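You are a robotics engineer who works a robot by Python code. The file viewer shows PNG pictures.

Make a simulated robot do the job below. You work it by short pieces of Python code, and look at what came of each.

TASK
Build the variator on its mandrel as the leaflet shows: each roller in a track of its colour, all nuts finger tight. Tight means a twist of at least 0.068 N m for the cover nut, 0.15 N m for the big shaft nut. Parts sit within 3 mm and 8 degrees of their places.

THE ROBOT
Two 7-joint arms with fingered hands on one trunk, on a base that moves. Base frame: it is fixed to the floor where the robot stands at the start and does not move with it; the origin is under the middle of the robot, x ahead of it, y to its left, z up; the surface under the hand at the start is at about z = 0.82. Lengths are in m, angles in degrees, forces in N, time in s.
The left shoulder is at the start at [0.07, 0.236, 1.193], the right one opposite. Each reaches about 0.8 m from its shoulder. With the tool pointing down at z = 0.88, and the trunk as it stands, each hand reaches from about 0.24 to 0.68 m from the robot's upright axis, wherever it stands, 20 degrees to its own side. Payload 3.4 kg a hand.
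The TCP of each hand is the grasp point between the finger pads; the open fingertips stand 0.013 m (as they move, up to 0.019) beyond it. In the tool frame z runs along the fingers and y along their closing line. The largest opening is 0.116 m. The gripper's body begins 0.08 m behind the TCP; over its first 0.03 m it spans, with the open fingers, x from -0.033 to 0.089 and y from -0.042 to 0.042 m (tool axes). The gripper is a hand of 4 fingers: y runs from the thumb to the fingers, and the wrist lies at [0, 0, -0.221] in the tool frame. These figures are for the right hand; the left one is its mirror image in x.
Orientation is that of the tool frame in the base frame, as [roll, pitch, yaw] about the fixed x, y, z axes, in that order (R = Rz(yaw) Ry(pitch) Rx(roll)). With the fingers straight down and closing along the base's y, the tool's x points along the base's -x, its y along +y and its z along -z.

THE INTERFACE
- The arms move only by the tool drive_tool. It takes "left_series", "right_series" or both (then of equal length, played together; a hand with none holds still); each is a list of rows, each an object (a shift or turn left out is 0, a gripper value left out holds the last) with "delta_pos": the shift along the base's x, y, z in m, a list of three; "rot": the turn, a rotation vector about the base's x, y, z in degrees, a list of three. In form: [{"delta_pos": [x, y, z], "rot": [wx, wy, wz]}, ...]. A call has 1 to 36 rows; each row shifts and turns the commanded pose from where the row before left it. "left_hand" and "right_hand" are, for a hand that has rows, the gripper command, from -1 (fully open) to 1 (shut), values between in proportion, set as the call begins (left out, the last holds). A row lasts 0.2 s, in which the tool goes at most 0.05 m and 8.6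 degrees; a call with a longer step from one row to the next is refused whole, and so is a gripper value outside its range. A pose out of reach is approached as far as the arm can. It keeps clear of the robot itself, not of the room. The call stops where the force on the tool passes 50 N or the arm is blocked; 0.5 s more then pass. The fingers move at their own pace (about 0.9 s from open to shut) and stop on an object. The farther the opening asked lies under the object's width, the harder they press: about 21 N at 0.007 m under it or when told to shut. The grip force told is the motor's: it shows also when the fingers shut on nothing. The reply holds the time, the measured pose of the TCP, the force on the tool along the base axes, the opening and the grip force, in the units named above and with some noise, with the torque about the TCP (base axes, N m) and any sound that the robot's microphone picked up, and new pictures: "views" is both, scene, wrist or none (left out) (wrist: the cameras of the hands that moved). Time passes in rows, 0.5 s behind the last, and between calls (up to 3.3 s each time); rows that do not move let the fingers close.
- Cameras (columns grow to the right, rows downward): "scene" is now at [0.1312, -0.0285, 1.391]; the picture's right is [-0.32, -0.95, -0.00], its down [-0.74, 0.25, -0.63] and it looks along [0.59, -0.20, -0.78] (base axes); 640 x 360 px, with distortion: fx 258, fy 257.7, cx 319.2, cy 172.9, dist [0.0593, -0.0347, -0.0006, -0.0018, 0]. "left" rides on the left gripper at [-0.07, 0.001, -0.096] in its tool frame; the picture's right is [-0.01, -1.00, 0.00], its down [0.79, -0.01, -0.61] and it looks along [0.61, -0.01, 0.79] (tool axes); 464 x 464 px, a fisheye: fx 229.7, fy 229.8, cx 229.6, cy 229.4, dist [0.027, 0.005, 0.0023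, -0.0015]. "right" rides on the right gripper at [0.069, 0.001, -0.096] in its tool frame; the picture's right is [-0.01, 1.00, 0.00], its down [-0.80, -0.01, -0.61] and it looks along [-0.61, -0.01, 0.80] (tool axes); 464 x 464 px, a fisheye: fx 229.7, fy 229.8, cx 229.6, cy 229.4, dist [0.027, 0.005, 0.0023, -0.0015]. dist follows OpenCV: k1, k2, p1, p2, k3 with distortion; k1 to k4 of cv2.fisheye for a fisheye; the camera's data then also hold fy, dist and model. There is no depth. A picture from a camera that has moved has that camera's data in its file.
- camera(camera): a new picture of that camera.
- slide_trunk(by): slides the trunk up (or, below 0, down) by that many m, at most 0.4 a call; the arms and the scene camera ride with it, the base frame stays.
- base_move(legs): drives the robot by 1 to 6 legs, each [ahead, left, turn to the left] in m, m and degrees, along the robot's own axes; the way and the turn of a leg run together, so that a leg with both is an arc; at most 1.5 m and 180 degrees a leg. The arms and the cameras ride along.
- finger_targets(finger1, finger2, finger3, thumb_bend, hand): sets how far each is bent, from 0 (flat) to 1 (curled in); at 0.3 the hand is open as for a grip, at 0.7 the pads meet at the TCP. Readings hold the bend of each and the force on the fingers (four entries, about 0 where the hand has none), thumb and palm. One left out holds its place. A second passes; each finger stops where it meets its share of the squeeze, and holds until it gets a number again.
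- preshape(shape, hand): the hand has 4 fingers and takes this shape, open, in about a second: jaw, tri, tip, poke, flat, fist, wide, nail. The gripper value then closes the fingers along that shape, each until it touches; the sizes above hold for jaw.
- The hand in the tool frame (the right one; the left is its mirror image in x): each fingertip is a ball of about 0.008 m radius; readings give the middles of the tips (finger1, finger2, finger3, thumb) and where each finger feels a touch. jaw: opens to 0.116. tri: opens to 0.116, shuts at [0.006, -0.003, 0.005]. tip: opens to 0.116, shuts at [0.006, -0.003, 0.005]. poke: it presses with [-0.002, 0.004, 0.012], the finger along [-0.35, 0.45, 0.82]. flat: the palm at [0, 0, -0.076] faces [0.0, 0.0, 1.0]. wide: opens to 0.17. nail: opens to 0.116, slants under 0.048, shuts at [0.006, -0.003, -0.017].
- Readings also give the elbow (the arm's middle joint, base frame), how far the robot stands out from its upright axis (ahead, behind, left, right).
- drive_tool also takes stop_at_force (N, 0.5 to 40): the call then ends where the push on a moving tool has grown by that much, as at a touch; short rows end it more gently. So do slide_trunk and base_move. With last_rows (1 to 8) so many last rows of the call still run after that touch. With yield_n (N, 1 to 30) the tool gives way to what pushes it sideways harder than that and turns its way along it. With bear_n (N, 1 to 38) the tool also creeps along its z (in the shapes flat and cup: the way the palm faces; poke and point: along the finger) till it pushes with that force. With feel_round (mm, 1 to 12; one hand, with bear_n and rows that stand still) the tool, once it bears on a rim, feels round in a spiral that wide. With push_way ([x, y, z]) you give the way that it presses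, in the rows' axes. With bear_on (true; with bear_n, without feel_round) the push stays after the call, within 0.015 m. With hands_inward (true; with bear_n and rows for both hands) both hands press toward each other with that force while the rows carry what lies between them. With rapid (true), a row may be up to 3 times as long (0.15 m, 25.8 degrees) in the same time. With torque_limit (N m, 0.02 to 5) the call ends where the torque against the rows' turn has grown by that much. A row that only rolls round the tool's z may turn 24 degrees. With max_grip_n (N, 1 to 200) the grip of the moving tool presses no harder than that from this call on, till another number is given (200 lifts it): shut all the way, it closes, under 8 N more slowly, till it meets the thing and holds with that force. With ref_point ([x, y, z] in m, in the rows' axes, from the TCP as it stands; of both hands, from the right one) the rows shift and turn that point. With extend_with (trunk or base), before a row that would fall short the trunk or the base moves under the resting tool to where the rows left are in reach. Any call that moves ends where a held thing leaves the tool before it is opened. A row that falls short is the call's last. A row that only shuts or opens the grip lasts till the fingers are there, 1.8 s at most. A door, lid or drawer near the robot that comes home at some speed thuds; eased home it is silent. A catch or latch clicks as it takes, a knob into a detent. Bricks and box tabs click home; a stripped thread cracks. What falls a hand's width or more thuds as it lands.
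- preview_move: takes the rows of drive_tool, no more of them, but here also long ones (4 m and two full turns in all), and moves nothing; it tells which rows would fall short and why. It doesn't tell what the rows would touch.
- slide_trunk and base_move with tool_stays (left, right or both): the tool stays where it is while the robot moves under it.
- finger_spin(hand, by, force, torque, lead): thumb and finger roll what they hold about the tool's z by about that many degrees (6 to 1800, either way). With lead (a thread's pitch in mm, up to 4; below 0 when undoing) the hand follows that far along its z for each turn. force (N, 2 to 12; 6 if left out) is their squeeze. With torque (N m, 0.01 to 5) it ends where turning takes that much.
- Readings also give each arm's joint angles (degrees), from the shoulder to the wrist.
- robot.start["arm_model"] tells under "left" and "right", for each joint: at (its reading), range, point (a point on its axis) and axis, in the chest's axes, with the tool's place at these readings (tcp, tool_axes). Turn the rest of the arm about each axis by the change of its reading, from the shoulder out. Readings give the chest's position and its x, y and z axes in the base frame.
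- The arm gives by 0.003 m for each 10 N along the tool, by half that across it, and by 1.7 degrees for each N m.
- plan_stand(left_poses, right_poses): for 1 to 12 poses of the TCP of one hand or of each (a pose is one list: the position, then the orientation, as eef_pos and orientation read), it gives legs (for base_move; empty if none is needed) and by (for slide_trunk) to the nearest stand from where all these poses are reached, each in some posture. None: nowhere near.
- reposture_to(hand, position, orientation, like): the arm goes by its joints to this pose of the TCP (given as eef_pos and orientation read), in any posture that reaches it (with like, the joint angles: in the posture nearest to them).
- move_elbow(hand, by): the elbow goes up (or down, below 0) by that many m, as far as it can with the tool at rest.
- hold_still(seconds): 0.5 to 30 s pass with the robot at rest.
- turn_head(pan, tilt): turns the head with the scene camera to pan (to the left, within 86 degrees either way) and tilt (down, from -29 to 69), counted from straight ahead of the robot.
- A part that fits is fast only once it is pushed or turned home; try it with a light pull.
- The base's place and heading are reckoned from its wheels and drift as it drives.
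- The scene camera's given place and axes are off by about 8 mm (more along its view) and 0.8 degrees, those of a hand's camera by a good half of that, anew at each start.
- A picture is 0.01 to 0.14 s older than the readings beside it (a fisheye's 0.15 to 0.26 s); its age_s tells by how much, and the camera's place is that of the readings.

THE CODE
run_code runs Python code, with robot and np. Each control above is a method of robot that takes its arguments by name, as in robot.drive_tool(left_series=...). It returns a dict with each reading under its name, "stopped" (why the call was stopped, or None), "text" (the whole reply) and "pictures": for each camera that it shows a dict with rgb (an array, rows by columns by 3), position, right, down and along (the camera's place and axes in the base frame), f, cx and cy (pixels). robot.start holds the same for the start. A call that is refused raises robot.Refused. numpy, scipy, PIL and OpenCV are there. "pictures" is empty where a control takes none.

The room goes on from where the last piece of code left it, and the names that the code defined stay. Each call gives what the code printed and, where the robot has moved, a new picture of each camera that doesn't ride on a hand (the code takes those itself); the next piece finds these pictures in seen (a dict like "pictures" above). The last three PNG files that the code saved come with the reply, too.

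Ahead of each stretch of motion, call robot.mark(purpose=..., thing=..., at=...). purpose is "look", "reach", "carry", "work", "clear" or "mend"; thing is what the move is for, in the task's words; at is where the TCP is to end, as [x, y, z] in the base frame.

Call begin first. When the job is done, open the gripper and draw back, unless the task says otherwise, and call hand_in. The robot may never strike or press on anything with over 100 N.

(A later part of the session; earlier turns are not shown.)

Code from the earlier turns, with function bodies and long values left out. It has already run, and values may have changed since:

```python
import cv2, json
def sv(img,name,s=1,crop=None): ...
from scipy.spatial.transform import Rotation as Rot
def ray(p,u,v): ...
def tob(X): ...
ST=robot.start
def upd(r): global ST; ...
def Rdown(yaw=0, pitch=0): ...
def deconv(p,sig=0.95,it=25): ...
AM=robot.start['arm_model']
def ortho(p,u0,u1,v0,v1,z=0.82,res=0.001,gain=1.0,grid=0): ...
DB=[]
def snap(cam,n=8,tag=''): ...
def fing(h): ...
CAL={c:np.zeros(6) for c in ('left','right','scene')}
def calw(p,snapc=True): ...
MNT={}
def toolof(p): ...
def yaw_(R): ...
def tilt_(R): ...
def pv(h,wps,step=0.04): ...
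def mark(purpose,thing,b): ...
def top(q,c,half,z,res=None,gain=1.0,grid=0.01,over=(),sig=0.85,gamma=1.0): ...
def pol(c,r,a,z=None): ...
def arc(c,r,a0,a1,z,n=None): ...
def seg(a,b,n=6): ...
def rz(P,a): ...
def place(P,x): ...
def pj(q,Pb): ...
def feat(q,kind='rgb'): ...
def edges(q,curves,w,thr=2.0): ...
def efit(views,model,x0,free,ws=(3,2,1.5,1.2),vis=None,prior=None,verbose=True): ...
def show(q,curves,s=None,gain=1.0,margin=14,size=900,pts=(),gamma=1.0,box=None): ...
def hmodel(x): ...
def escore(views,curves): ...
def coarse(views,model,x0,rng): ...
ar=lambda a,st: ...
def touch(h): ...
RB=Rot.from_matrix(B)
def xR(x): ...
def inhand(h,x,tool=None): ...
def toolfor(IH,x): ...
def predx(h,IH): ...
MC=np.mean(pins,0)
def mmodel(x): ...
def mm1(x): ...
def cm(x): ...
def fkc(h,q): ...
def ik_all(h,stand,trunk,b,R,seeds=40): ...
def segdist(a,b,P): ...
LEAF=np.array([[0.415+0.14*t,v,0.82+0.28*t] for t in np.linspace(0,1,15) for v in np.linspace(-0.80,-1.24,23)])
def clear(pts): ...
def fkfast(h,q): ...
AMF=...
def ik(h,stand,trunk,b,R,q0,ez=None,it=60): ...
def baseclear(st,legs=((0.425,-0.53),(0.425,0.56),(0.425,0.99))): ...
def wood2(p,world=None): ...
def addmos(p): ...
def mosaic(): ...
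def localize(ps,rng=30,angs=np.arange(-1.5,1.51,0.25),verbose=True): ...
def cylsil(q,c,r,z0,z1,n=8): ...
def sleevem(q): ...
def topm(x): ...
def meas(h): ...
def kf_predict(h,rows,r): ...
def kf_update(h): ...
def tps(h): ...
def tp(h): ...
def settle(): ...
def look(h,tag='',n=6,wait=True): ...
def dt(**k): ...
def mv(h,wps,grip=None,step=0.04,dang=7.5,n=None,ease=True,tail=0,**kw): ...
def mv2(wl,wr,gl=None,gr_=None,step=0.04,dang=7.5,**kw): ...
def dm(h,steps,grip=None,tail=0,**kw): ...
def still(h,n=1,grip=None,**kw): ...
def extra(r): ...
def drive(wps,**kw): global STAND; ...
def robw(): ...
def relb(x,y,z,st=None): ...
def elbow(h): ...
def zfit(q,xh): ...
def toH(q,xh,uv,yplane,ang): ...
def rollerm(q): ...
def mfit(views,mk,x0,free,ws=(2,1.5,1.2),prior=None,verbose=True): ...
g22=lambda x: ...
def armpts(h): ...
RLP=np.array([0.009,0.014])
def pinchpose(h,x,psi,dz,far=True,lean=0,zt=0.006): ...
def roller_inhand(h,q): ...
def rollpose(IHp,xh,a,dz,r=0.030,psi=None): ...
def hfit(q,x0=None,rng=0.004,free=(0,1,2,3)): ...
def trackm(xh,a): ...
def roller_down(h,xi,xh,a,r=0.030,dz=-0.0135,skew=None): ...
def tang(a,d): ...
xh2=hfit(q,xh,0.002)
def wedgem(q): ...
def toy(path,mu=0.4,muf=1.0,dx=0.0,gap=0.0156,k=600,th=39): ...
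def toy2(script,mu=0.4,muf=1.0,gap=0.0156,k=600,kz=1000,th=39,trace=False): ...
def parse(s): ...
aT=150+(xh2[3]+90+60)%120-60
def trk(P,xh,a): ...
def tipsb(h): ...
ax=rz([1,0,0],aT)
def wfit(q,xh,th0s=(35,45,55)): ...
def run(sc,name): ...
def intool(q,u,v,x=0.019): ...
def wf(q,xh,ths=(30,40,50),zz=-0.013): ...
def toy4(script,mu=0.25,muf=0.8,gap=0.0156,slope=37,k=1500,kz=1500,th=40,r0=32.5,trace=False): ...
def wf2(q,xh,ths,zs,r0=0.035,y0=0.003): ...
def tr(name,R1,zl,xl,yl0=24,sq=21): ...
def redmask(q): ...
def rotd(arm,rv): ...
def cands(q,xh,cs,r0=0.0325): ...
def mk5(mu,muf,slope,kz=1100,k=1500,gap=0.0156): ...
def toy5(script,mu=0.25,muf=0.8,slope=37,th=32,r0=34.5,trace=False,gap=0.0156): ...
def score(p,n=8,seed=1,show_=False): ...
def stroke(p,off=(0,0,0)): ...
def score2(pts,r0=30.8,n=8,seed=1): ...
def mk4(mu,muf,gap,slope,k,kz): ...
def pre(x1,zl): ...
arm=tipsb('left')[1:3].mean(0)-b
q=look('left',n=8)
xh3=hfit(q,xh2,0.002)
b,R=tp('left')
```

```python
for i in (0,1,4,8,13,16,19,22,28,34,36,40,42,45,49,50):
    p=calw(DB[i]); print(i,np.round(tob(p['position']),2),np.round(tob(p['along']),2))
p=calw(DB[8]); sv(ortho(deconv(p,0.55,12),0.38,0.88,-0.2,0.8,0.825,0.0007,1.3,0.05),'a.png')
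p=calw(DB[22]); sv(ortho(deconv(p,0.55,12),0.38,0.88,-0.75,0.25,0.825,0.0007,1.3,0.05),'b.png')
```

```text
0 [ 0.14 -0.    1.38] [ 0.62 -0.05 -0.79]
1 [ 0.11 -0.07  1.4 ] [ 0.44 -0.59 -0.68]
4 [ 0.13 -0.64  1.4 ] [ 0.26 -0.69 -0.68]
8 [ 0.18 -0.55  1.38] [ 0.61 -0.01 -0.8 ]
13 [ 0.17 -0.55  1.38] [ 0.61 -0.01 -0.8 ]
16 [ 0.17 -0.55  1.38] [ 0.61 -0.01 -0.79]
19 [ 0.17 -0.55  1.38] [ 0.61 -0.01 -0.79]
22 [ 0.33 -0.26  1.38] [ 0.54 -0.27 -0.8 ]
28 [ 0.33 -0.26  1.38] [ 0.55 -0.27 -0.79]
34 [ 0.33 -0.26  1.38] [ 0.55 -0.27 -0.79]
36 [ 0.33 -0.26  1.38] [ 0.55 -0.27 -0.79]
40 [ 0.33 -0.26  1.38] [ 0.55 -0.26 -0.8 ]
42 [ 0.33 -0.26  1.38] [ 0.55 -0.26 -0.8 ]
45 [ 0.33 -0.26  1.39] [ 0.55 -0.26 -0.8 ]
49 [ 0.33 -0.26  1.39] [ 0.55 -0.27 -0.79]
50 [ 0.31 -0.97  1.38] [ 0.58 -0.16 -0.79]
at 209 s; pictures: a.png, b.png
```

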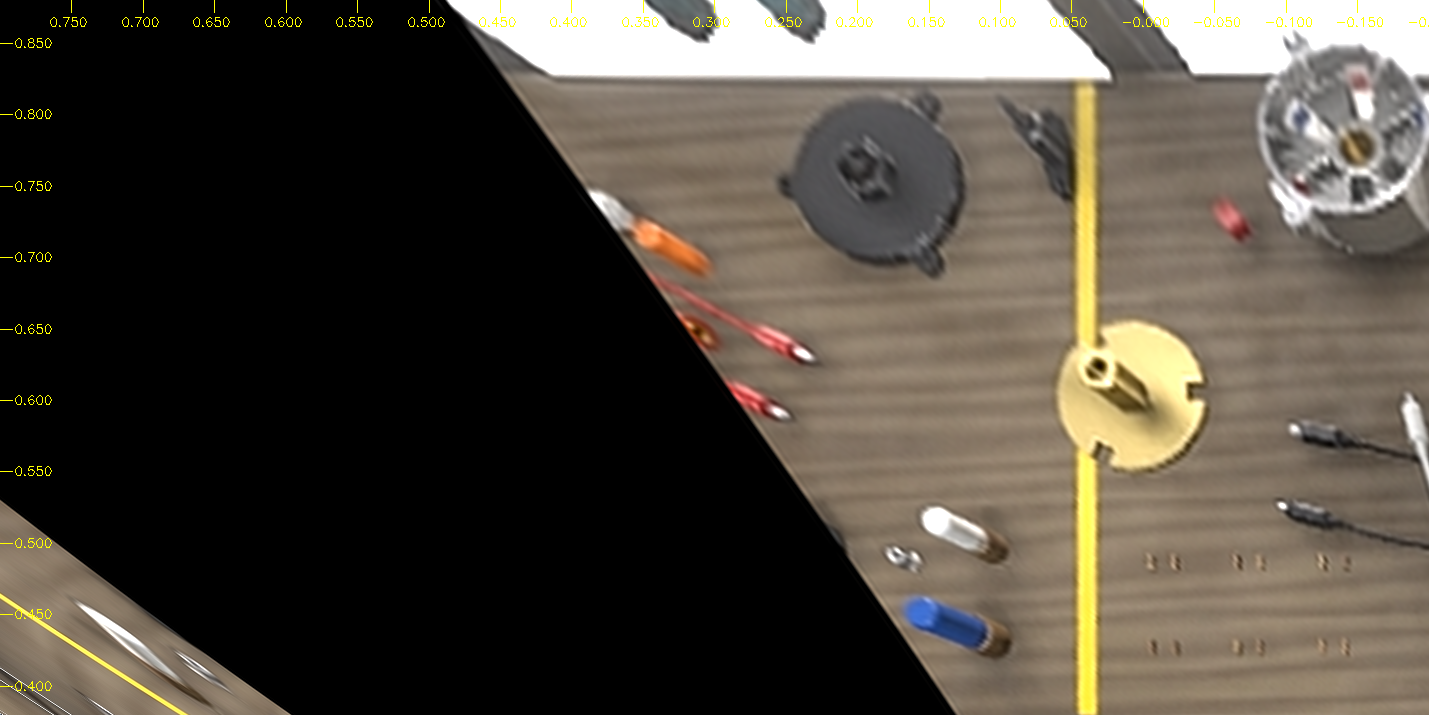

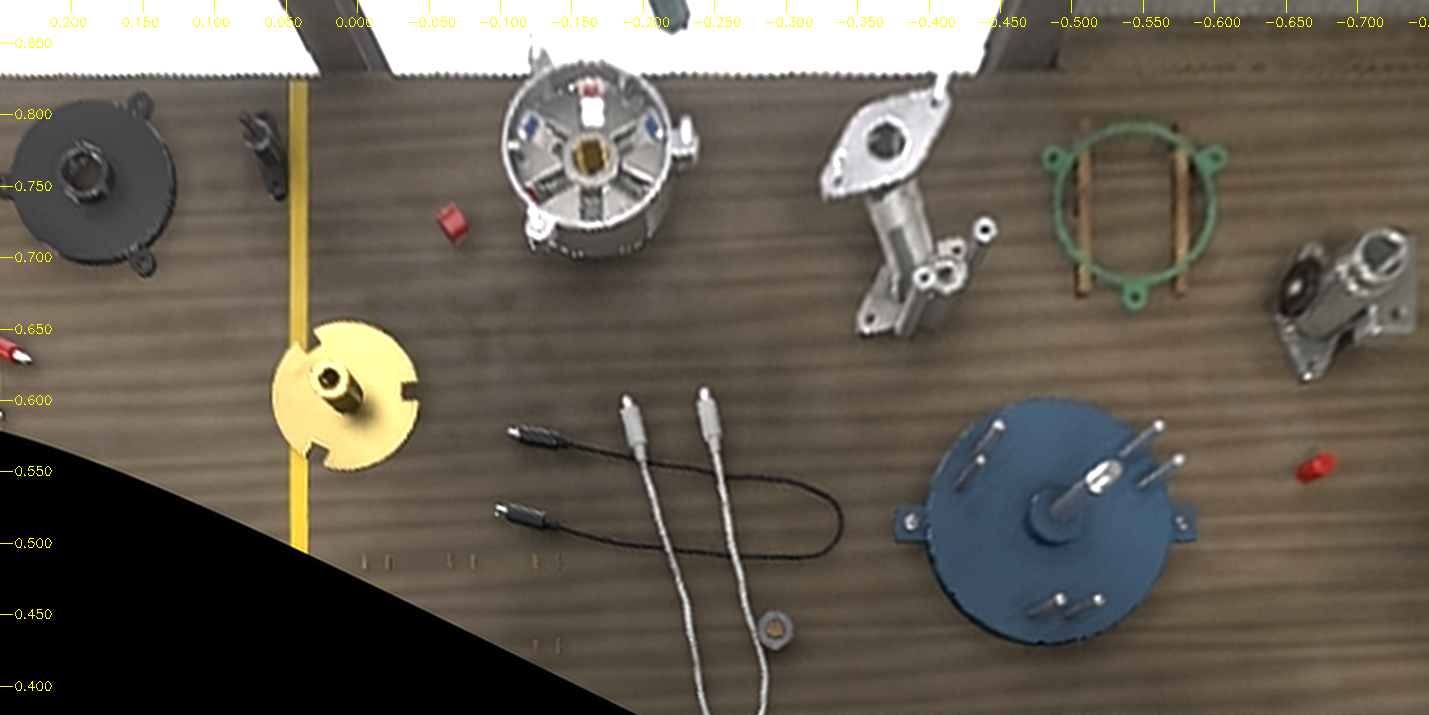

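```python
p=calw(DB[0]); sv(ortho(deconv(p,0.55,12),0.38,0.88,-0.15,0.8,0.825,0.0007,1.3,0.05),'a.png')
sv(p['rgb'],'c.png',2)
print([(p['id'],p['cam'],p['stand'],np.round(tob(calw(p)['position']),2).tolist()) for p in DB[:60] if p['cam']!='scene' and 'stand' in p])
```

```text
[(2, 'left', 0, [0.47, 0.09, 1.25]), (3, 'right', 0, [0.34, -0.27, 1.27]), (5, 'right', 1, [0.3, -0.9, 1.27]), (6, 'right', 1, [0.35, -0.96, 1.06]), (7, 'right', 1, [0.35, -1.12, 1.06]), (9, 'left', 1, [0.58, -0.08, 1.22]), (10, 'right', 1, [0.51, -0.79, 1.26]), (11, 'left', 1, [0.58, -0.08, 1.22]), (12, 'right', 1, [0.51, -0.79, 1.26]), (14, 'left', 1, [0.41, -0.33, 1.13]), (15, 'right', 1, [0.25, -0.97, 1.15]), (17, 'left', 1, [0.41, -0.32, 1.13]), (18, 'right', 1, [0.25, -0.97, 1.15]), (20, 'left', 2, [0.64, -0.15, 1.13]), (21, 'right', 2, [0.23, -0.67, 1.15]), (23, 'left', 2, [0.69, -0.15, 1.01]), (24, 'left', 2, [0.69, -0.15, 0.96]), (25, 'left', 2, [0.69, -0.15, 0.96]), (26, 'left', 2, [0.68, -0.15, 0.98]), (27, 'left', 2, [0.68, -0.16, 0.98]), (29, 'left', 2, [0.69, -0.19, 0.94]), (30, 'left', 2, [0.69, -0.19, 0.95]), (31, 'left', 2, [0.69, -0.19, 0.94]), (32, 'left', 2, [0.69, -0.19, 0.94]), (33, 'left', 2, [0.69, -0.19, 0.96]), (35, 'left', 2, [0.68, -0.17, 1.01]), (37, 'left', 2, [0.68, -0.17, 0.96]), (38, 'left', 2, [0.66, -0.17, 1.03]), (39, 'left', 2, [0.55, -0.41, 1.07]), (41, 'left', 2, [0.55, -0.41, 1.01]), (43, 'left', 2, [0.55, -0.41, 1.01]), (44, 'left', 2, [0.55, -0.41, 0.98]), (46, 'left', 2, [0.55, -0.41, 0.98]), (47, 'right', 2, [0.23, -0.67, 1.15]), (48, 'left', 2, [0.55, -0.41, 1.06]), (51, 'left', 3, [0.63, -0.73, 1.15]), (52, 'left', 3, [0.74, -0.78, 0.98]), (53, 'left', 3, [0.74, -0.78, 0.95]), (54, 'left', 3, [0.74, -0.78, 0.95]), (55, 'left', 3, [0.73, -0.78, 0.98]),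 (56, 'left', 3, [0.43, -0.46, 1.06]), (58, 'left', 3, [0.43, -0.46, 0.99]), (59, 'left', 3, [0.43, -0.46, 0.99])]
at 209 s; pictures: a.png, c.png
```

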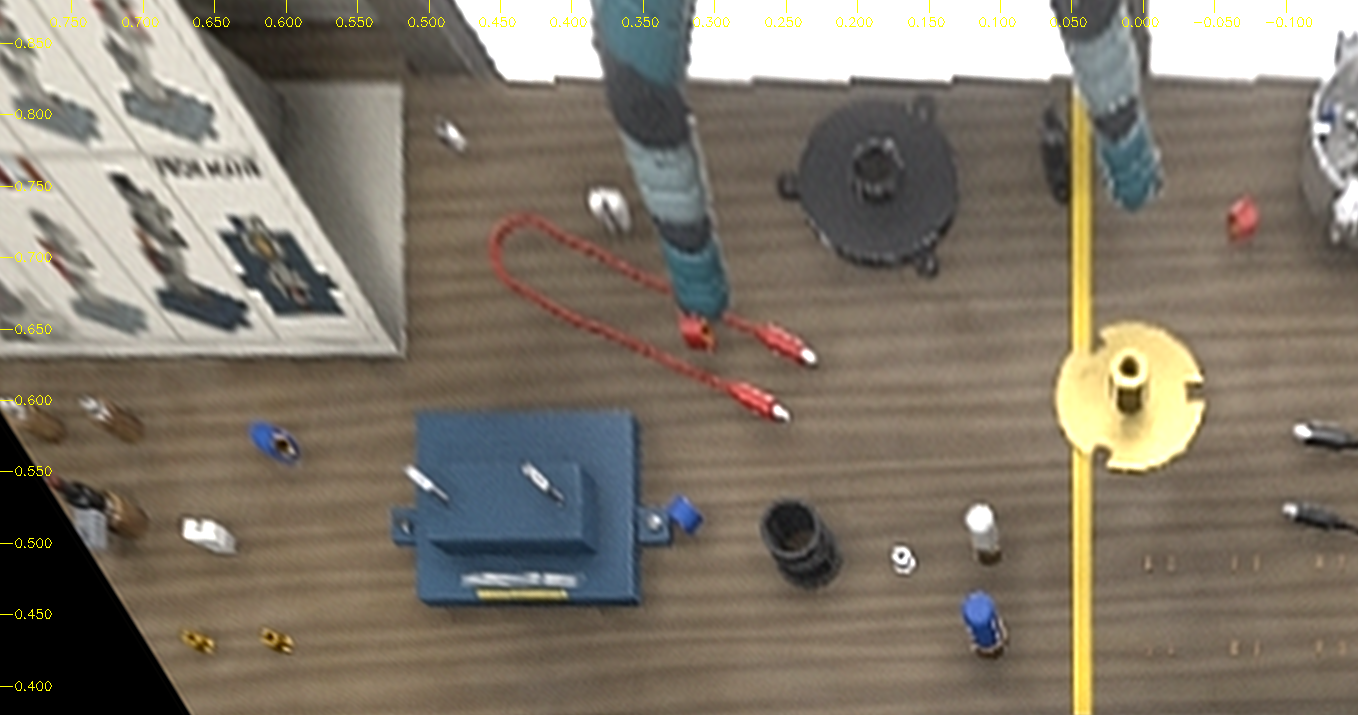

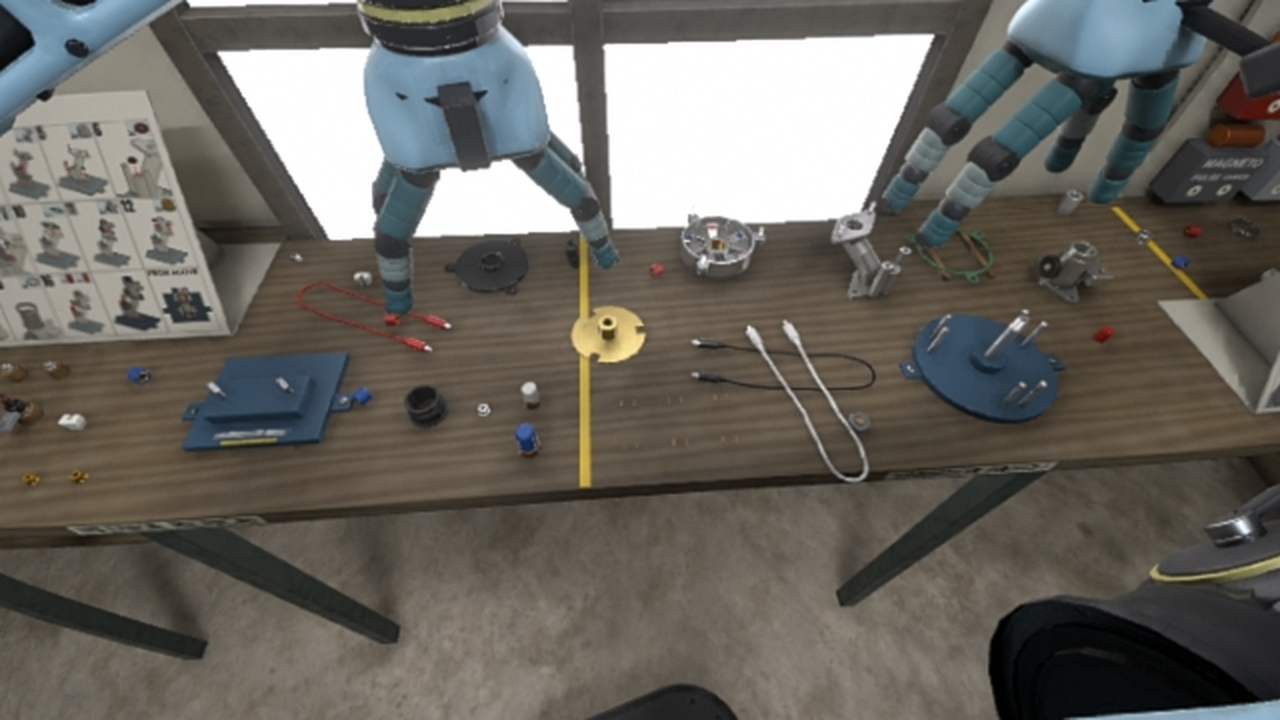

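```python
print(ST['stands out'])
SEEDS={'left':[[86,143,-92,125,-90,84,58],[60,100,-80,90,-60,60,0],[40,60,-60,80,-60,80,-40],[100,120,-100,60,-90,60,60],[20,90,-90,70,-90,80,-60]]}
SEEDS['right']=[[-43,73,70,140,-78,115,83]]
print(AM['right']['at'] if 'at' in AM['right'] else AM['right'].keys()); print(AM['left']['at']); print(np.round(AMF['left'][0],2),np.round(AMF['right'][0],2),np.round(AMF['left'][1],3))
for p in DB:
    if 'st' in p and p['id'] in (5,6,7,10,15,23,39,52,56): print(p['id'],np.round(p['st']['left_joint angles']),np.round(p['st']['right_joint angles']))
```

```text
[0.356, 0.263, 0.652, 0.573]
[12.31, 117.74, 16.02, 117.39, -51.85, 100.59, 122.02]
[103.61, 9.89, -73.27, 86.35, -77.16, 109.39, -9.37]
[[ 0.   -1.    0.  ]
 [-0.24  0.    0.97]
 [-0.96 -0.17 -0.23]
 [ 0.28 -0.28 -0.92]
 [-0.15  0.93 -0.33]
 [ 0.99  0.16  0.  ]
 [-0.    0.    1.  ]] [[ 0.   -1.    0.  ]
 [-0.98 -0.   -0.22]
 [-0.1  -0.88  0.46]
 [-0.45  0.45  0.77]
 [ 0.83  0.52  0.19]
 [-0.53  0.85 -0.  ]
 [ 0.   -0.   -1.  ]] [[ 0.067  0.171  0.   ]
 [ 0.067  0.238 -0.   ]
 [ 0.146  0.252  0.019]
 [ 0.332  0.258  0.073]
 [ 0.374  0.174  0.112]
 [ 0.405 -0.018  0.18 ]
 [ 0.405 -0.018  0.126]]
15 [107.  62. -98. 112. -80.  93. 152.] [-44.  73.  70. 141. -78. 115.  83.]
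23 [  92.   58. -104.  101.  -91.   78.  147.] [-44.  73.  70. 141. -78. 115.  83.]
39 [ 94.  -1. -95.  84. -86.  85.  81.] [-44.  73.  70. 141. -79. 115.  83.]
52 [ 84.  48. -98.  72. -90.  77. 130.] [-44.  73.  70. 141. -79. 115.  83.]
56 [ 97. 139. -96. 126. -96.  91.  78.] [-44.  72.  70. 141. -79. 114.  83.]
at 209 s; pictures: none, as the robot has not moved
```

```python
def mir(q): return [q[0],q[1],-q[2],q[3],-q[4],q[5],-q[6]]
def reach(h,stand,b,R,trunk=1.193,ezs=(0,-0.08,0.06),leaf=False):
    best=None
    for ez in ezs:
        for q0 in ([90,60,-95,90,-90,80,0],[90,130,-95,120,-90,80,0],[90,0,-95,70,-90,80,0]):
            q0=q0 if h=='left' else mir(q0)
            # first find the posture, then let joint 7 take the yaw
            q,e,m,pts=ik(h,stand,trunk,b,R,q0,ez,40); q[6]=(q[6]+180)%360-180
            rng_=np.array(AM[h]['range']); mm=np.minimum(q-rng_[:,0],rng_[:,1]-q); m=mm.min()
            if e<0.002:
                c=clear(pts) if leaf else 1
                sc=min(m,(q[3]-25)/2,c*500)
                if best is None or sc>best[0]: best=(sc,q,c,ez)
                break
    return best
def rtab(h,stands,targets,**k):
    for s in stands:
        print(s,'base %.3f'%baseclear(s),' '.join('%s:%s'%(n,'--' if r is None else '%d'%r[0]) for n,r in ((n,reach(h,s,b,R,**k)) for n,b,R in targets)))
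TM=lambda h:[('m%d'%a,pol(MC,0.049,a,0.885),Rdown(a if h=='left' else a+180)) for a in (30,90,210,270,330)]
TL=[(n,np.array([u,v,0.84]),Rdown(y)) for n,u,v,y in (('red2',.725,-.066,60),('red3',.65,.312,90),('blueA',.52,.322,90),('blueC',.57,.61,120),('slA',.735,.375,90),('slC',.505,.655,120),('cover',.753,.186,90),('nutC',.785,.485,90),('gask',.737,-.537,0))]
rtab('left',[(0.2,-0.2,-25),(0.21,-0.1,-30),(0.21,-0.05,-40),(0.21,0.0,-50),(0.21,0.05,-60),(0.21,-0.1,-45),(0.21,0.1,-20),(0.21,0.2,-20)],TM('left')+TL)
b,R=tp('right'); print(b,yaw_(R),tilt_(R), 'right camera side', np.round(tob(R.as_matrix()[:,0]),2))
```

```text
(0.2, -0.2, -25) base 0.125 m30:22 m90:24 m210:7 m270:1 m330:9 red2:33 red3:31 blueA:10 blueC:-- slA:10 slC:-- cover:31 nutC:-- gask:--
(0.21, -0.1, -30) base 0.203 m30:0 m90:9 m210:-- m270:-- m330:-- red2:33 red3:23 blueA:-2 blueC:-- slA:27 slC:-- cover:38 nutC:-- gask:--
(0.21, -0.05, -40) base 0.256 m30:1 m90:13 m210:-- m270:-- m330:-- red2:32 red3:10 blueA:-17 blueC:8 slA:26 slC:-- cover:33 nutC:9 gask:--
(0.21, 0.0, -50) base 0.302 m30:-1 m90:12 m210:-- m270:-- m330:-- red2:29 red3:-2 blueA:-32 blueC:0 slA:13 slC:-2 cover:27 nutC:15 gask:--
(0.21, 0.05, -60) base 0.246 m30:-- m90:10 m210:-- m270:-- m330:-- red2:27 red3:-14 blueA:-45 blueC:-12 slA:0 slC:-7 cover:17 nutC:13 gask:--
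(0.21, -0.1, -45) base 0.222 m30:23 m90:29 m210:13 m270:5 m330:12 red2:23 red3:2 blueA:-23 blueC:-- slA:24 slC:-- cover:25 nutC:-- gask:--
(0.21, 0.1, -20) base 0.254 m30:-- m90:-- m210:-- m270:-- m330:-- red2:15 red3:20 blueA:-4 blueC:24 slA:33 slC:14 cover:33 nutC:26 gask:--
(0.21, 0.2, -20) base 0.160 m30:-- m90:-- m210:-- m270:-- m330:-- red2:-- red3:23 blueA:-1 blueC:21 slA:33 slC:10 cover:28 nutC:31 gask:--
[ 0.3461 -1.3601  1.0616] 30.09211236170442 [ 0.2186 -0.1544] right camera side [-0.87 -0.5  -0.  ]
at 209 s; pictures: none, as the robot has not moved
```

```python
TR=[(n,np.array([u,v,0.835]),Rdown(y)) for n,u,v,y in (('blueB',.68,-.877,90),('slB',.645,-1.01,90),('nutB',.665,-1.08,90),('big',.749,-.864,90),('gask',.737,-.537,180))]
for tr in (1.193,1.30):
    print('trunk',tr)
    rtab('right',[(0.14,-0.45,0),(0.14,-0.55,10),(0.14,-0.65,10),(0.14,-0.65,25),(0.2,-0.8,20),(0.2,-0.25,-10),(0.17,-0.35,0),(0.17,-0.35,20)],TR+TM('right'),trunk=tr,leaf=True,ezs=(0,0.06,0.12))
print(np.round(LEAF.min(0),3),np.round(LEAF.max(0),3))
TB=[(n,np.array([u,v,0.835]),Rdown(y)) for n,u,v,y in (('blueB',.68,-.877,-30),('slB',.645,-1.01,-30),('nutB',.665,-1.08,-30),('big',.749,-.864,-30),('gask',.737,-.537,0))]
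rtab('left',[(0.185,-0.943,-16),(0.2,-0.85,-30),(0.17,-0.75,-40),(0.15,-0.65,-50)],TB+TM('left'),leaf=True,ezs=(0,0.06,0.12))
```

```text
trunk 1.193
(0.14, -0.45, 0) base 0.048 blueB:-5 slB:-17 nutB:-- big:-- gask:-11 m30:-39 m90:-50 m210:-56 m270:-38 m330:-33
(0.14, -0.55, 10) base 0.047 blueB:7 slB:0 nutB:-5 big:9 gask:-4 m30:-41 m90:-49 m210:-61 m270:-44 m330:-36
(0.14, -0.65, 10) base 0.065 blueB:2 slB:0 nutB:5 big:2 gask:-- m30:-35 m90:-41 m210:-60 m270:-49 m330:-42
(0.14, -0.65, 25) base 0.072 blueB:11 slB:8 nutB:14 big:11 gask:-5 m30:-38 m90:-43 m210:-52 m270:-39 m330:-32
(0.2, -0.8, 20) base 0.078 blueB:-17 slB:-3 nutB:9 big:-7 gask:-- m30:-- m90:-- m210:-63 m270:-59 m330:-32
(0.2, -0.25, -10) base 0.076 blueB:-- slB:-- nutB:-- big:-- gask:-7 m30:-28 m90:-39 m210:-30 m270:-23 m330:-22
(0.17, -0.35, 0) base 0.034 blueB:-1 slB:-- nutB:-- big:-- gask:-10 m30:-31 m90:-47 m210:-42 m270:-29 m330:-27
(0.17, -0.35, 20) base 0.028 blueB:19 slB:-- nutB:-- big:7 gask:8 m30:-25 m90:-32 m210:-27 m270:-18 m330:-18
trunk 1.3
(0.14, -0.45, 0) base 0.048 blueB:-35 slB:-- nutB:-- big:-- gask:-- m30:-31 m90:-35 m210:-40 m270:-31 m330:-25
(0.14, -0.55, 10) base 0.047 blueB:-12 slB:-20 nutB:-43 big:-35 gask:-- m30:-35 m90:-38 m210:-41 m270:-34 m330:-28
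(0.14, -0.65, 10) base 0.065 blueB:-8 slB:-3 nutB:-23 big:-33 gask:-- m30:-26 m90:-39 m210:-44 m270:-38 m330:-39
(0.14, -0.65, 25) base 0.072 blueB:2 slB:3 nutB:-5 big:-13 gask:-- m30:-36 m90:-38 m210:-36 m270:-30 m330:-27
(0.2, -0.8, 20) base 0.078 blueB:-10 slB:2 nutB:3 big:-7 gask:-- m30:-- m90:-- m210:-41 m270:-41 m330:-30
(0.2, -0.25, -10) base 0.076 blueB:-- slB:-- nutB:-- big:-- gask:-31 m30:-24 m90:-32 m210:-22 m270:-15 m330:-16
(0.17, -0.35, 0) base 0.034 blueB:-- slB:-- nutB:-- big:-- gask:-31 m30:-27 m90:-36 m210:-32 m270:-24 m330:-22
(0.17, -0.35, 20) base 0.028 blueB:-34 slB:-- nutB:-- big:-- gask:-4 m30:-15 m90:-25 m210:-19 m270:-11 m330:-9
[ 0.415 -1.24   0.82 ] [ 0.555 -0.8    1.1  ]
(0.185, -0.943, -16) base 0.212 blueB:17 slB:9 nutB:9 big:26 gask:14 m30:26 m90:18 m210:10 m270:10 m330:24
(0.2, -0.85, -30) base 0.138 blueB:26 slB:20 nutB:15 big:27 gask:38 m30:4 m90:-3 m210:-12 m270:-3 m330:6
(0.17, -0.75, -40) base 0.080 blueB:27 slB:14 nutB:-19 big:25 gask:38 m30:0 m90:-10 m210:-14 m270:-10 m330:-1
(0.15, -0.65, -50) base 0.036 blueB:26 slB:2 nutB:-- big:22 gask:36 m30:-2 m90:-12 m210:-20 m270:-14 m330:-6
at 209 s; pictures: none, as the robot has not moved
```

```python
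ims=[]
vs=[calw(DB[i]) for i in (20,23,35,38)]
for p in vs: ims.append(top(p,(0.725,-0.066),0.03,0.83,res=0.00016,gain=1.4))
sv(np.hstack(ims),'a.png')
def rfit(views,c,yaws=range(0,180,15),rng=0.004):
    best=[]
    for y in yaws:
        x0=np.r_[c[0],c[1],0.8296,y,0,0]
        x1=coarse(views[:1],rollerm(views[0]),x0,{0:ar(rng,0.001),1:ar(rng,0.001)})
        best.append(x1)
    return best
print(RLP)
```

```text
[0.009 0.014]
at 209 s; pictures: a.png
```

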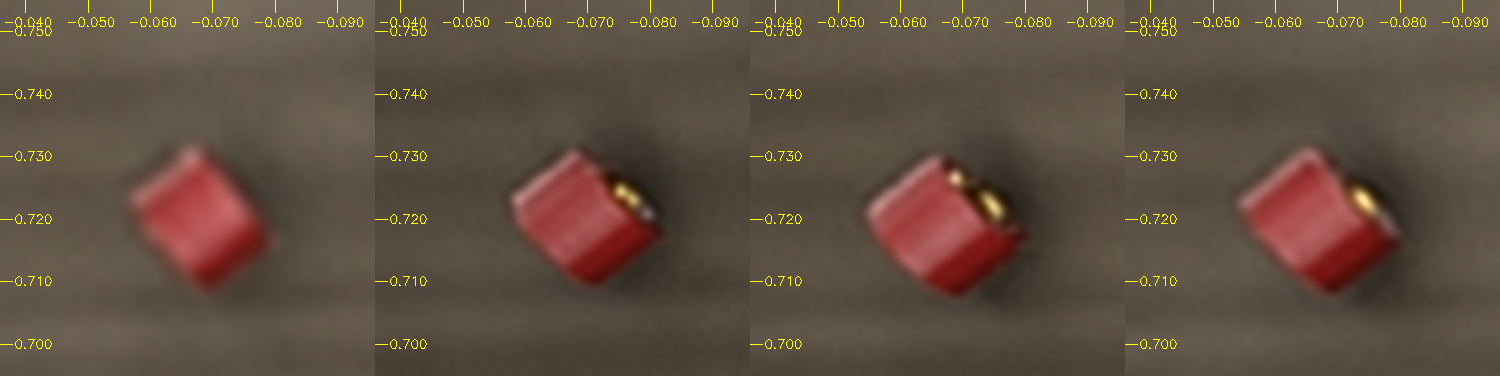

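```python
SA=(0.20,-0.215,-25); SB=(0.185,-0.943,-16); SC=(0.21,0.10,-20)
def relof(b,st): return rz([b[0]-st[0],b[1]-st[1],0],-st[2])[:2]
xr=np.array([0.720,-0.0675,0.8296,128,0,0])
P,Rg=pinchpose('left',xr,38,0.0055)
rl=relof(P,SA); st=robw(); pre=relb(rl[0]-0.01,rl[1],1.03); Rp=Rdown(38-SA[2]+st[2]); print(rl,pre)
pv('left',[(pre,Rp)])
mark('reach','red roller',P)
mv('left',[(tp('left')[0]+[0.03,-0.04,0.05],Rdown(135)),(pre,Rp)])
print('leaflet clearance',clear(armpts('left')))
drive([(0.135,-0.70,-16),(0.135,-0.40,-20),SA])
settle(); s1=snap('scene',4); s2=snap('left'); localize([s1,s2]); print(robw())
q=calw(s2); sv(np.hstack([cv2.resize(q['rgb'],(700,700)),top(q,xr,0.04,0.83,res=0.08/700,gain=1.3)[:700,:700]]),'a.png')
```

```text
[0.4176 0.3704] [ 0.674  -0.6968  1.03  ]
preview left : every row is in reach
left t=213.1 at [ 0.674  -0.6968  1.03  ] yaw 46.9 tilt [-0.  0.] F [-0.2  0.6  0. ] M [0.   0.03 0.02] w 0.1711 g 0.3 j [ 81  82 -70 113 -87 101   4]
leaflet clearance 0.1650780135130005
legs [[-0.109, 0.218, 0.063], [-0.093, 0.285, -4.0], [-0.011, 0.196, -5.0]] now [  0.1352  -0.5756 -16.9633] stand 4 STOP stopped in leg 2: the robot was blocked (the scanner: something stands in the base's way); the commanded pose is now the measured one
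  >> stops so far: 1
coarse [ 0.9287 -0.001  -0.009  -0.25  ]
stand 4 fine [ 0.44 -1.34 -0.02  1.07] n 59521 resid 0.32 OFF mm/deg [-3.4 -4.6] -0.73
(np.float64(0.13395869625483653), np.float64(-0.5839335307867345), np.float64(-17.2284894984921))
at 221 s; pictures: scene, a.png
```

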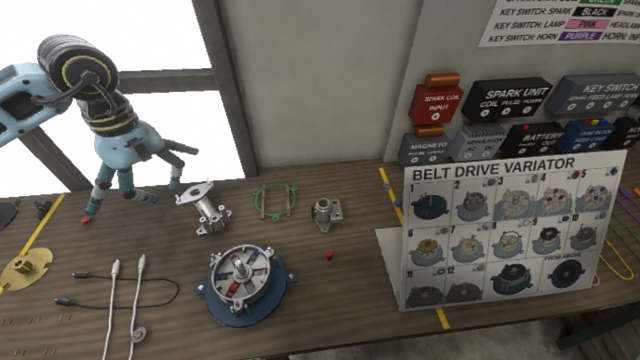

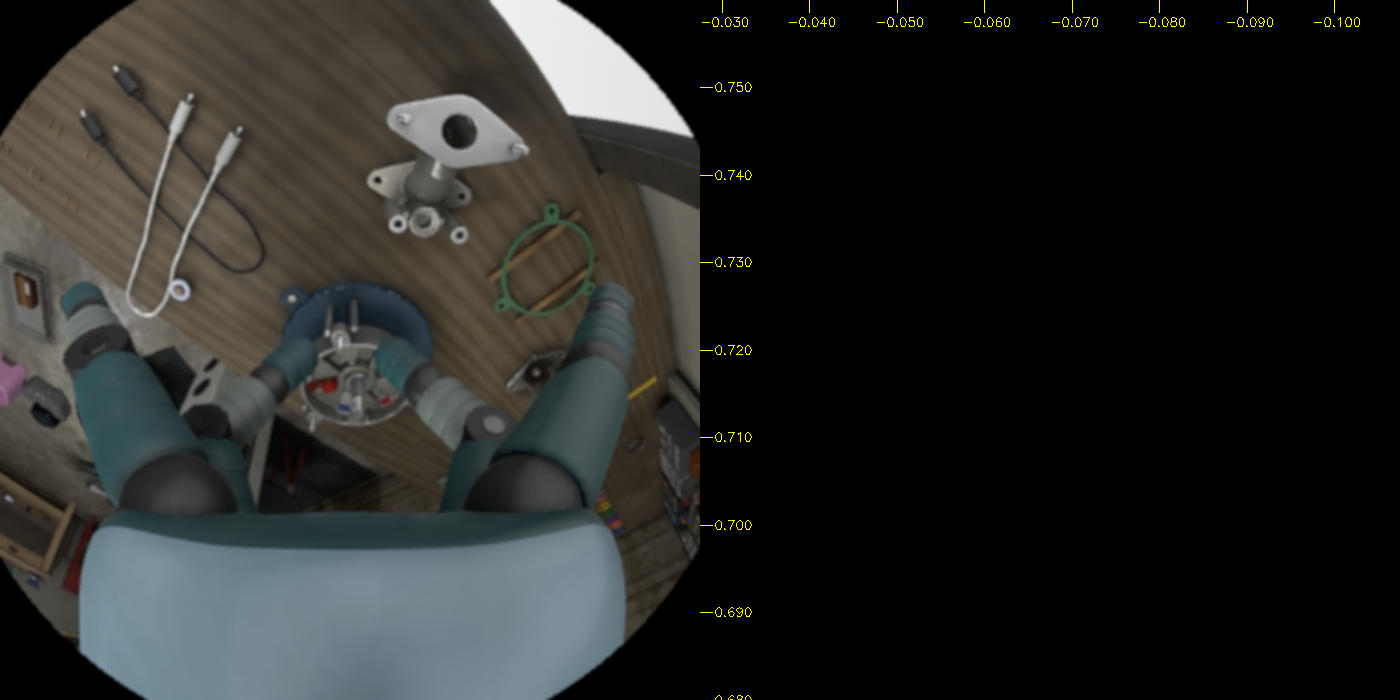

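```python
print(baseclear(robw()))
drive([(0.09,-0.53,-17),(0.10,-0.38,-20),SA])
settle(); s1=snap('scene',4); s2=snap('left'); localize([s1,s2]); print(robw())
q=calw(s2); sv(np.hstack([cv2.resize(q['rgb'],(700,700)),top(q,xr,0.04,0.83,res=0.08/700,gain=1.3)[:700,:700]]),'a.png')
```

```text
0.02809191630553148
legs [[-0.058, 0.039, 0.228], [-0.038, 0.145, -3.0], [0.029, 0.191, -5.0]] now [  0.1976  -0.2119 -24.2285] stand 5 STOP None
  >> stops so far: 1
coarse [ 0.9436 -0.001  -0.007  -0.25  ]
stand 5 fine [-0.39  1.07  0.06  1.02] n 71999 resid 0.27 OFF mm/deg [ -5.9 -10.1] -0.92
(np.float64(0.19595127549734742), np.float64(-0.21644108436957757), np.float64(-24.417665522949594))
at 225 s; pictures: scene, a.png
```

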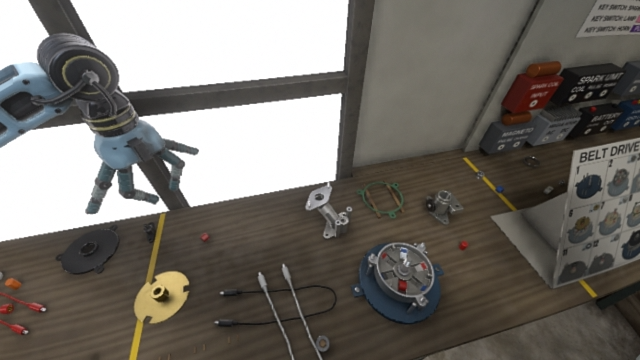

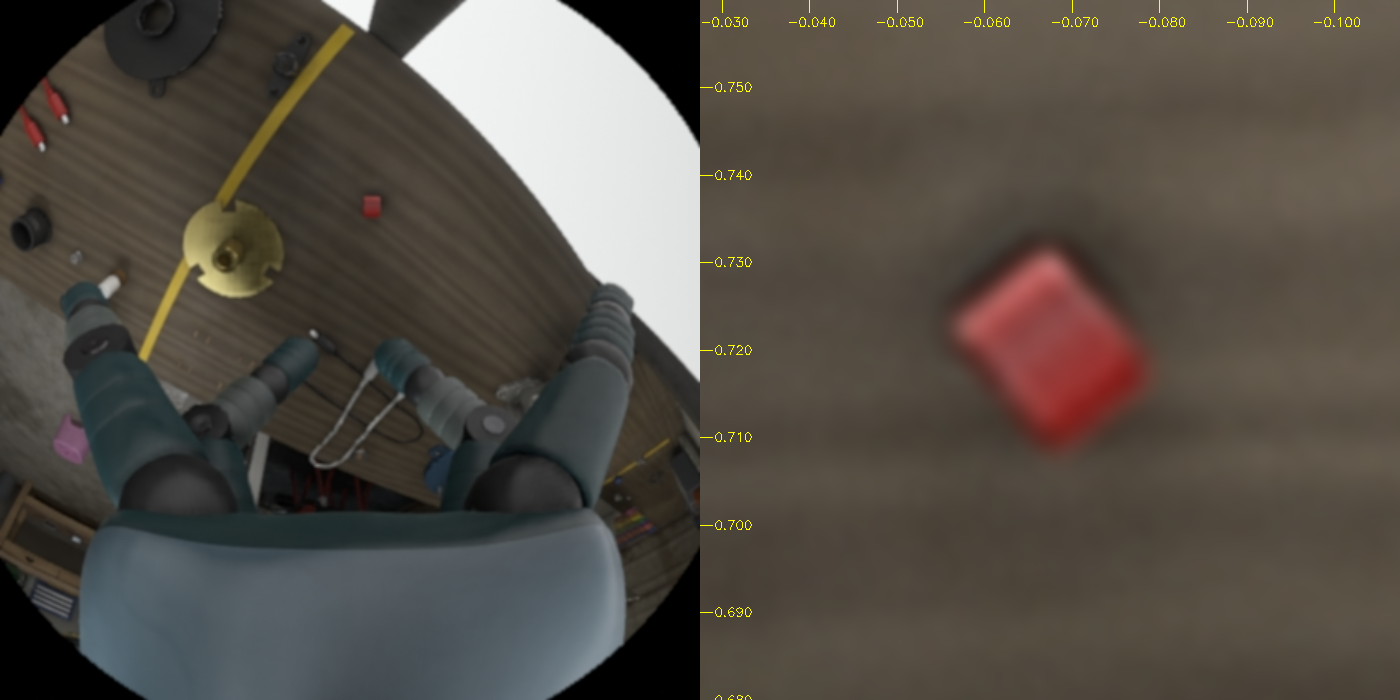

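```python
IHR=np.array([0.019,0,0.0115])
def Rlean(psi,lean): return Rdown(psi)*Rot.from_euler('y',lean,degrees=True)   # left hand; lean<0: the wrist goes away from the camera's side
def topose(c,R,ih): return np.asarray(c[:3])-(RB*R).apply(ih)
def rollfit(q,x0,rng=0.004,dy=10):
    x1=coarse([q],rollerm(q),x0,{0:ar(rng,0.001),1:ar(rng,0.001),3:ar(dy,5)})
    return mfit([q],rollerm,x1,[0,1,3],ws=(1.5,1.2))
xr=rollfit(q,xr)
psi=xr[3]-90; Rg=Rlean(psi,-18); P=topose(xr,Rg,IHR); print(psi,P,tilt_(Rg))
mark('reach','red roller',P)
mv('left',[(P+[0,0,0.03],Rg)])
q=look('left'); xr=rollfit(q,xr,0.003,5); fing('left')
sv(show(q,rollerm(q)(xr),margin=40,gain=1.4),'b.png')
```

```text
fit [0.72, -0.0675, 0.8296, 127.3874, 0.0, 0.0] n 64 med px 0.19 sd [0.3, 0.28, 2.33]
37.38736969758794 [ 0.7315 -0.0587  0.8464] [14.0678 10.7507]
left t=226.5 at [ 0.7315 -0.0587  0.8764] yaw 37.4 tilt [14.1 10.8] F [-0.2  0.5  0.2] M [ 0.03 -0.   -0.01] w 0.1712 g 0.1 j [  64   75  -82  118 -121   84   19]
  >> stops so far: 1
fit [0.7189, -0.0687, 0.8296, 127.5038, 0.0, 0.0] n 64 med px 0.17 sd [0.11, 0.11, 1.29]
left fingers w 0.1712 bend [0.0, 0.62, 0.63, 0.0] tips [[-0.0189, 0.0939, -0.0129], [0.0191, 0.0202, 0.0051], [0.0199, -0.0176, 0.005], [-0.0198, -0.0915, -0.0118]] ff [0.0, 0.0, 0.0, 0.0, 0.0, 0.1]
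at 227 s; pictures: scene, b.png
```

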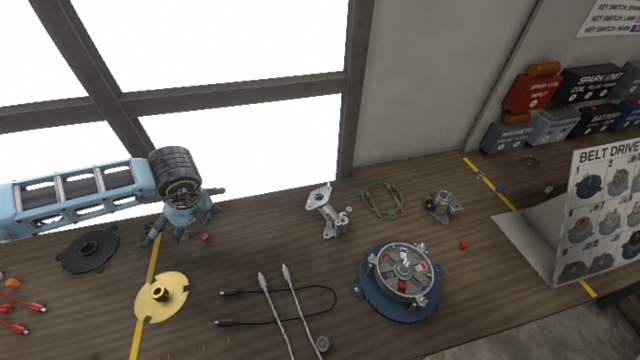

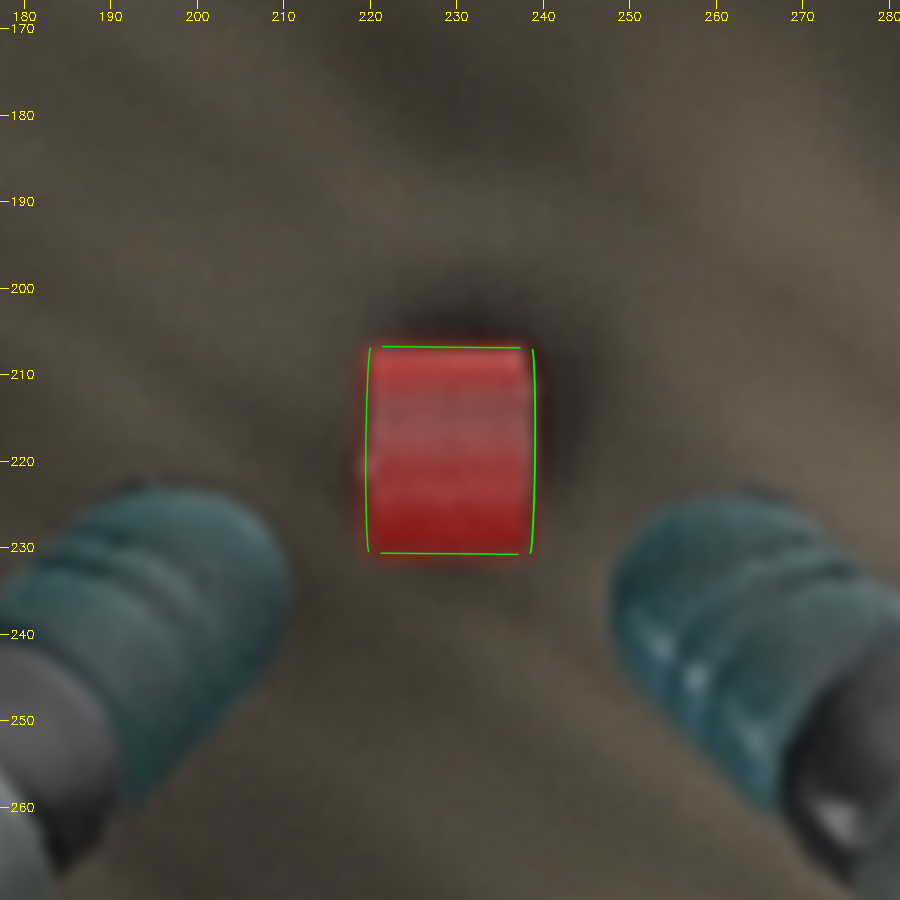

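```python
P=topose(xr,Rg,IHR)
mv('left',[(P,Rg)],step=0.012)
upd(robot.finger_targets(hand='left',finger2=0.68,finger3=0.68)); fing('left')
Pd,Rd=rollpose(IHR,xh2,30,0.012,r=0.0293)
mark('carry','red roller',Pd+[0,0,-0.025])
dm('left',[([0,0,0.012],0,2)]); fing('left')
q=look('left',wait=False); xi=roller_inhand('left',q)
sv(show(q,rollerm(q)(xi),margin=40,gain=1.4),'b.png')
```

```text
left t=228.2 at [ 0.7304 -0.0599  0.8464] yaw 37.4 tilt [14.1 10.8] F [ 0.1 -0.4 -0.2] M [ 0.    0.   -0.01] w 0.1712 g 0.1 j [  61   73  -84  116 -125   80   21]
  >> stops so far: 1
left fingers w 0.1712 bend [0.0, 0.67, 0.67, 0.0] tips [[-0.0189, 0.0939, -0.0129], [0.0183, 0.0128, 0.0061], [0.019, -0.0131, 0.0054], [-0.0198, -0.0915, -0.0118]] ff [0.0, 6.8, 6.6, 0.0, 0.0, 0.0]
left t=230.4 at [ 0.7304 -0.0599  0.8584] yaw 37.4 tilt [14.1 10.8] F [-0.1  0.2 -0.1] M [ 0.02 -0.    0.  ] w 0.1712 g 6.6 j [  62   74  -83  118 -124   82   20]
  >> stops so far: 1
left fingers w 0.1712 bend [0.0, 0.67, 0.67, 0.0] tips [[-0.0189, 0.0939, -0.0129], [0.0183, 0.0128, 0.0061], [0.019, -0.0131, 0.0054], [-0.0198, -0.0915, -0.0118]] ff [0.0, 6.7, 6.7, 0.0, 0.0, 0.0]
roller in tool [ 0.019  -0.0009  0.0148] skew 2.5
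at 230 s; pictures: scene, b.png
```

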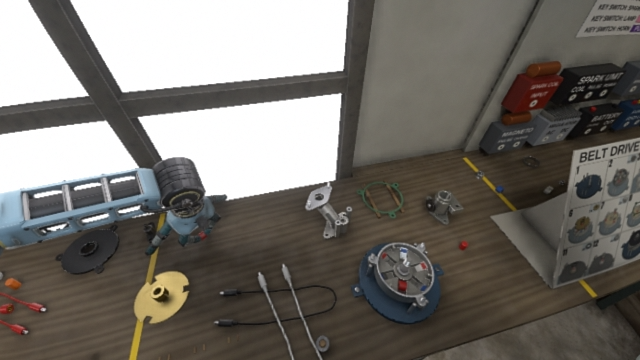

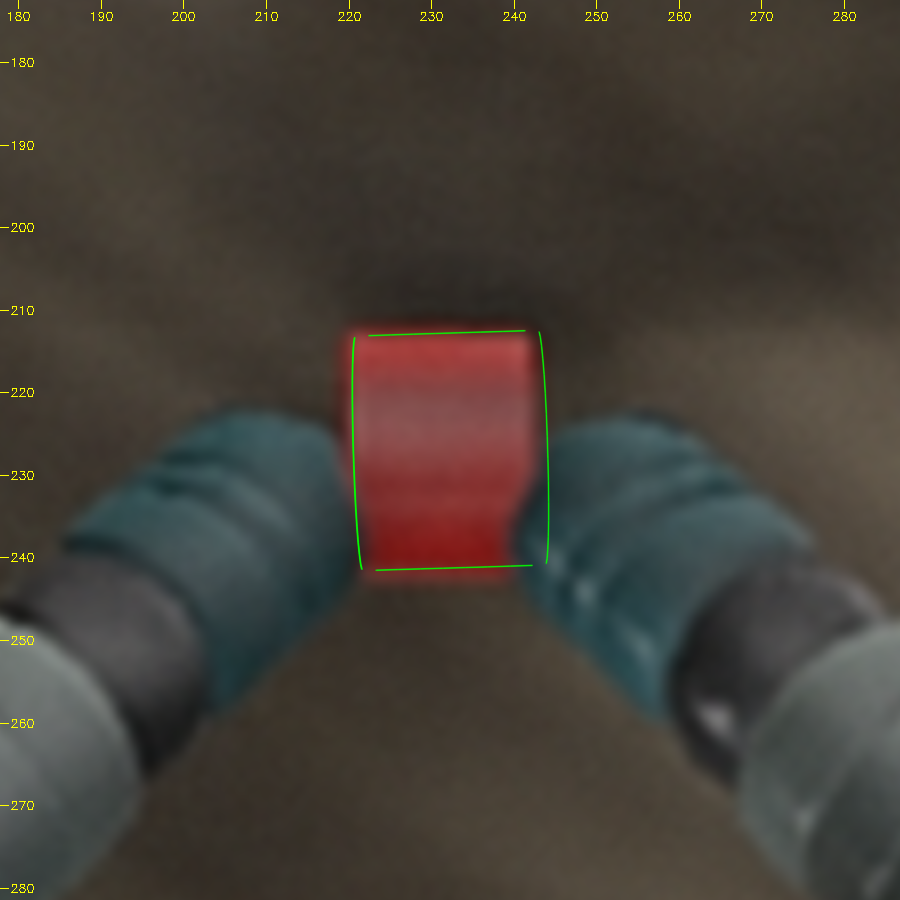

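```python
def chroma(q,col):
    f=q['rgbf']; s=f.sum(2)+25
    return (f[...,0]-0.5*(f[...,1]+f[...,2]))/s if col=='r' else (f[...,2]-0.5*(f[...,0]+f[...,1]))/s
def roller_px(q,col,c0=(231,227)):
    """sides and ends of the held roller in the wrist picture, from its colour"""
    f=q['rgbf']; C=(f[...,0]-0.5*(f[...,1]+f[...,2])) if col=='r' else (f[...,2]-f[...,1]*0.8-f[...,0]*0.2)
    C=C/(f.sum(2)+60)
    x0,y0=int(c0[0]),int(c0[1]); lvl=np.median(C[y0-8:y0+8,x0-5:x0+6])
    def cross(p,i0,s):
        i=i0
        while 0<i<len(p)-1 and p[i+s]>0.5*lvl: i+=s
        return i+s*(p[i]-0.5*lvl)/(p[i]-p[i+s])
    tb=np.array([[x,cross(C[:,x],y0,-1),cross(C[:,x],y0,1)] for x in range(x0-6,x0+7)]); t,bt=tb[:,1].mean(),tb[:,2].mean()
    lr=np.array([[y,cross(C[y],x0,-1),cross(C[y],x0,1)] for y in range(int(t)+3,int(t)+10)])
    slope=0.5*(np.polyfit(tb[:,0],tb[:,1],1)[0]+np.polyfit(tb[:,0],tb[:,2],1)[0])
    return dict(top=t,bot=bt,row=lr[:,0].mean(),l=lr[:,1].mean(),r=lr[:,2].mean(),slope=np.degrees(slope))
def held(q,col,h='left'):
    r=roller_px(q,col); b,R=tp(h); Rb=RB*R; o=Rb.inv().apply(tob(q['position'])-b)
    def pt(u,v):
        d=Rb.inv().apply(tob(ray(q,u,v))); return d
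    d=pt((r['l']+r['r'])/2,(r['top']+r['bot'])/2); dist=np.linalg.norm(np.array([0.019,0,0.012])-o); c=o+d*dist
    d2=pt((r['l']+r['r'])/2,r['row']); c[1]=(o+d2*(dist-0.005))[1]
    print({k:round(float(v),1) for k,v in r.items()},'in tool',np.round(c*1e3,1)); return b+Rb.apply(c),c,r
def check(q,col,a,x0=None):
    xh=hfit(q,xh2 if x0 is None else x0,0.004); c,ih,r=held(q,col); t=trk(c,xh,a)
    b,R=tp('left'); sk=(yaw_(R)-(a+(xh[3]+90+60)%120-60)+180)%360-180
    print('roller in track frame mm',np.round(t*1e3,1),'hand skew %.1f'%sk,'tips',np.round(trk(tipsb('left')[1:3],xh,a)*1e3,1).tolist())
    xi=np.r_[c,yaw_(R)+90,0,0]
    sv(show(q,trackm(xh,a)+rollerm(q)(xi),box=np.concatenate(trackm(xh,a)+rollerm(q)(xi)),margin=30,gain=1.5),'b.png')
    return xh,t,sk
c,ih,r=held(q,'r')
Pd,Rd=rollpose(ih,xh2,30,0.006,r=0.0298)
b=tp('left')[0]
mv('left',[(b+[-0.03,-0.01,0.06],Rlean(37,-10)),(np.array([0.57,-0.25,0.985]),Rlean(33,0)),(Pd+[0,0.02,0.07],Rd),(Pd+[0,0,0.04],Rd),(Pd,Rd)])
fing('left'); q=look('left'); xh,t,sk=check(q,'r',30)
```

```text
{'top': 210.8, 'bot': 244.0, 'row': 216.0, 'l': 218.0, 'r': 244.0, 'slope': 0.9} in tool [17.8  0.1 12.9]
left t=234.9 at [ 0.555  -0.4561  0.905 ] yaw 30.0 tilt [-0.  0.] F [ 0.4  0.5 -0.3] M [ 0.01 -0.04  0.  ] w 0.1712 g 6.2 j [  75    3  -86   81 -105   91   41]
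  >> stops so far: 1
left fingers w 0.1712 bend [0.0, 0.67, 0.67, 0.0] tips [[-0.0189, 0.0939, -0.0129], [0.0186, 0.0122, 0.0052], [0.019, -0.0131, 0.0054], [-0.0198, -0.0915, -0.0118]] ff [0.1, 6.4, 6.4, 0.1, 0.0, 0.1]
fit [0.5117, -0.4795, 0.8872, -89.7082, 0.0, 0.0] n 329 med px 0.29 sd [0.14, 0.1, 0.16, 0.13]
{'top': 213.4, 'bot': 243.3, 'row': 219.0, 'l': 217.8, 'r': 242.5, 'slope': 0.8} in tool [18.3  0.6 12.5]
roller in track frame mm [31.4 -3.1  4.5] hand skew -0.5 tips [[31.2, 8.5, 11.9], [30.6, -16.8, 11.6]]
at 235 s; pictures: scene, b.png
```

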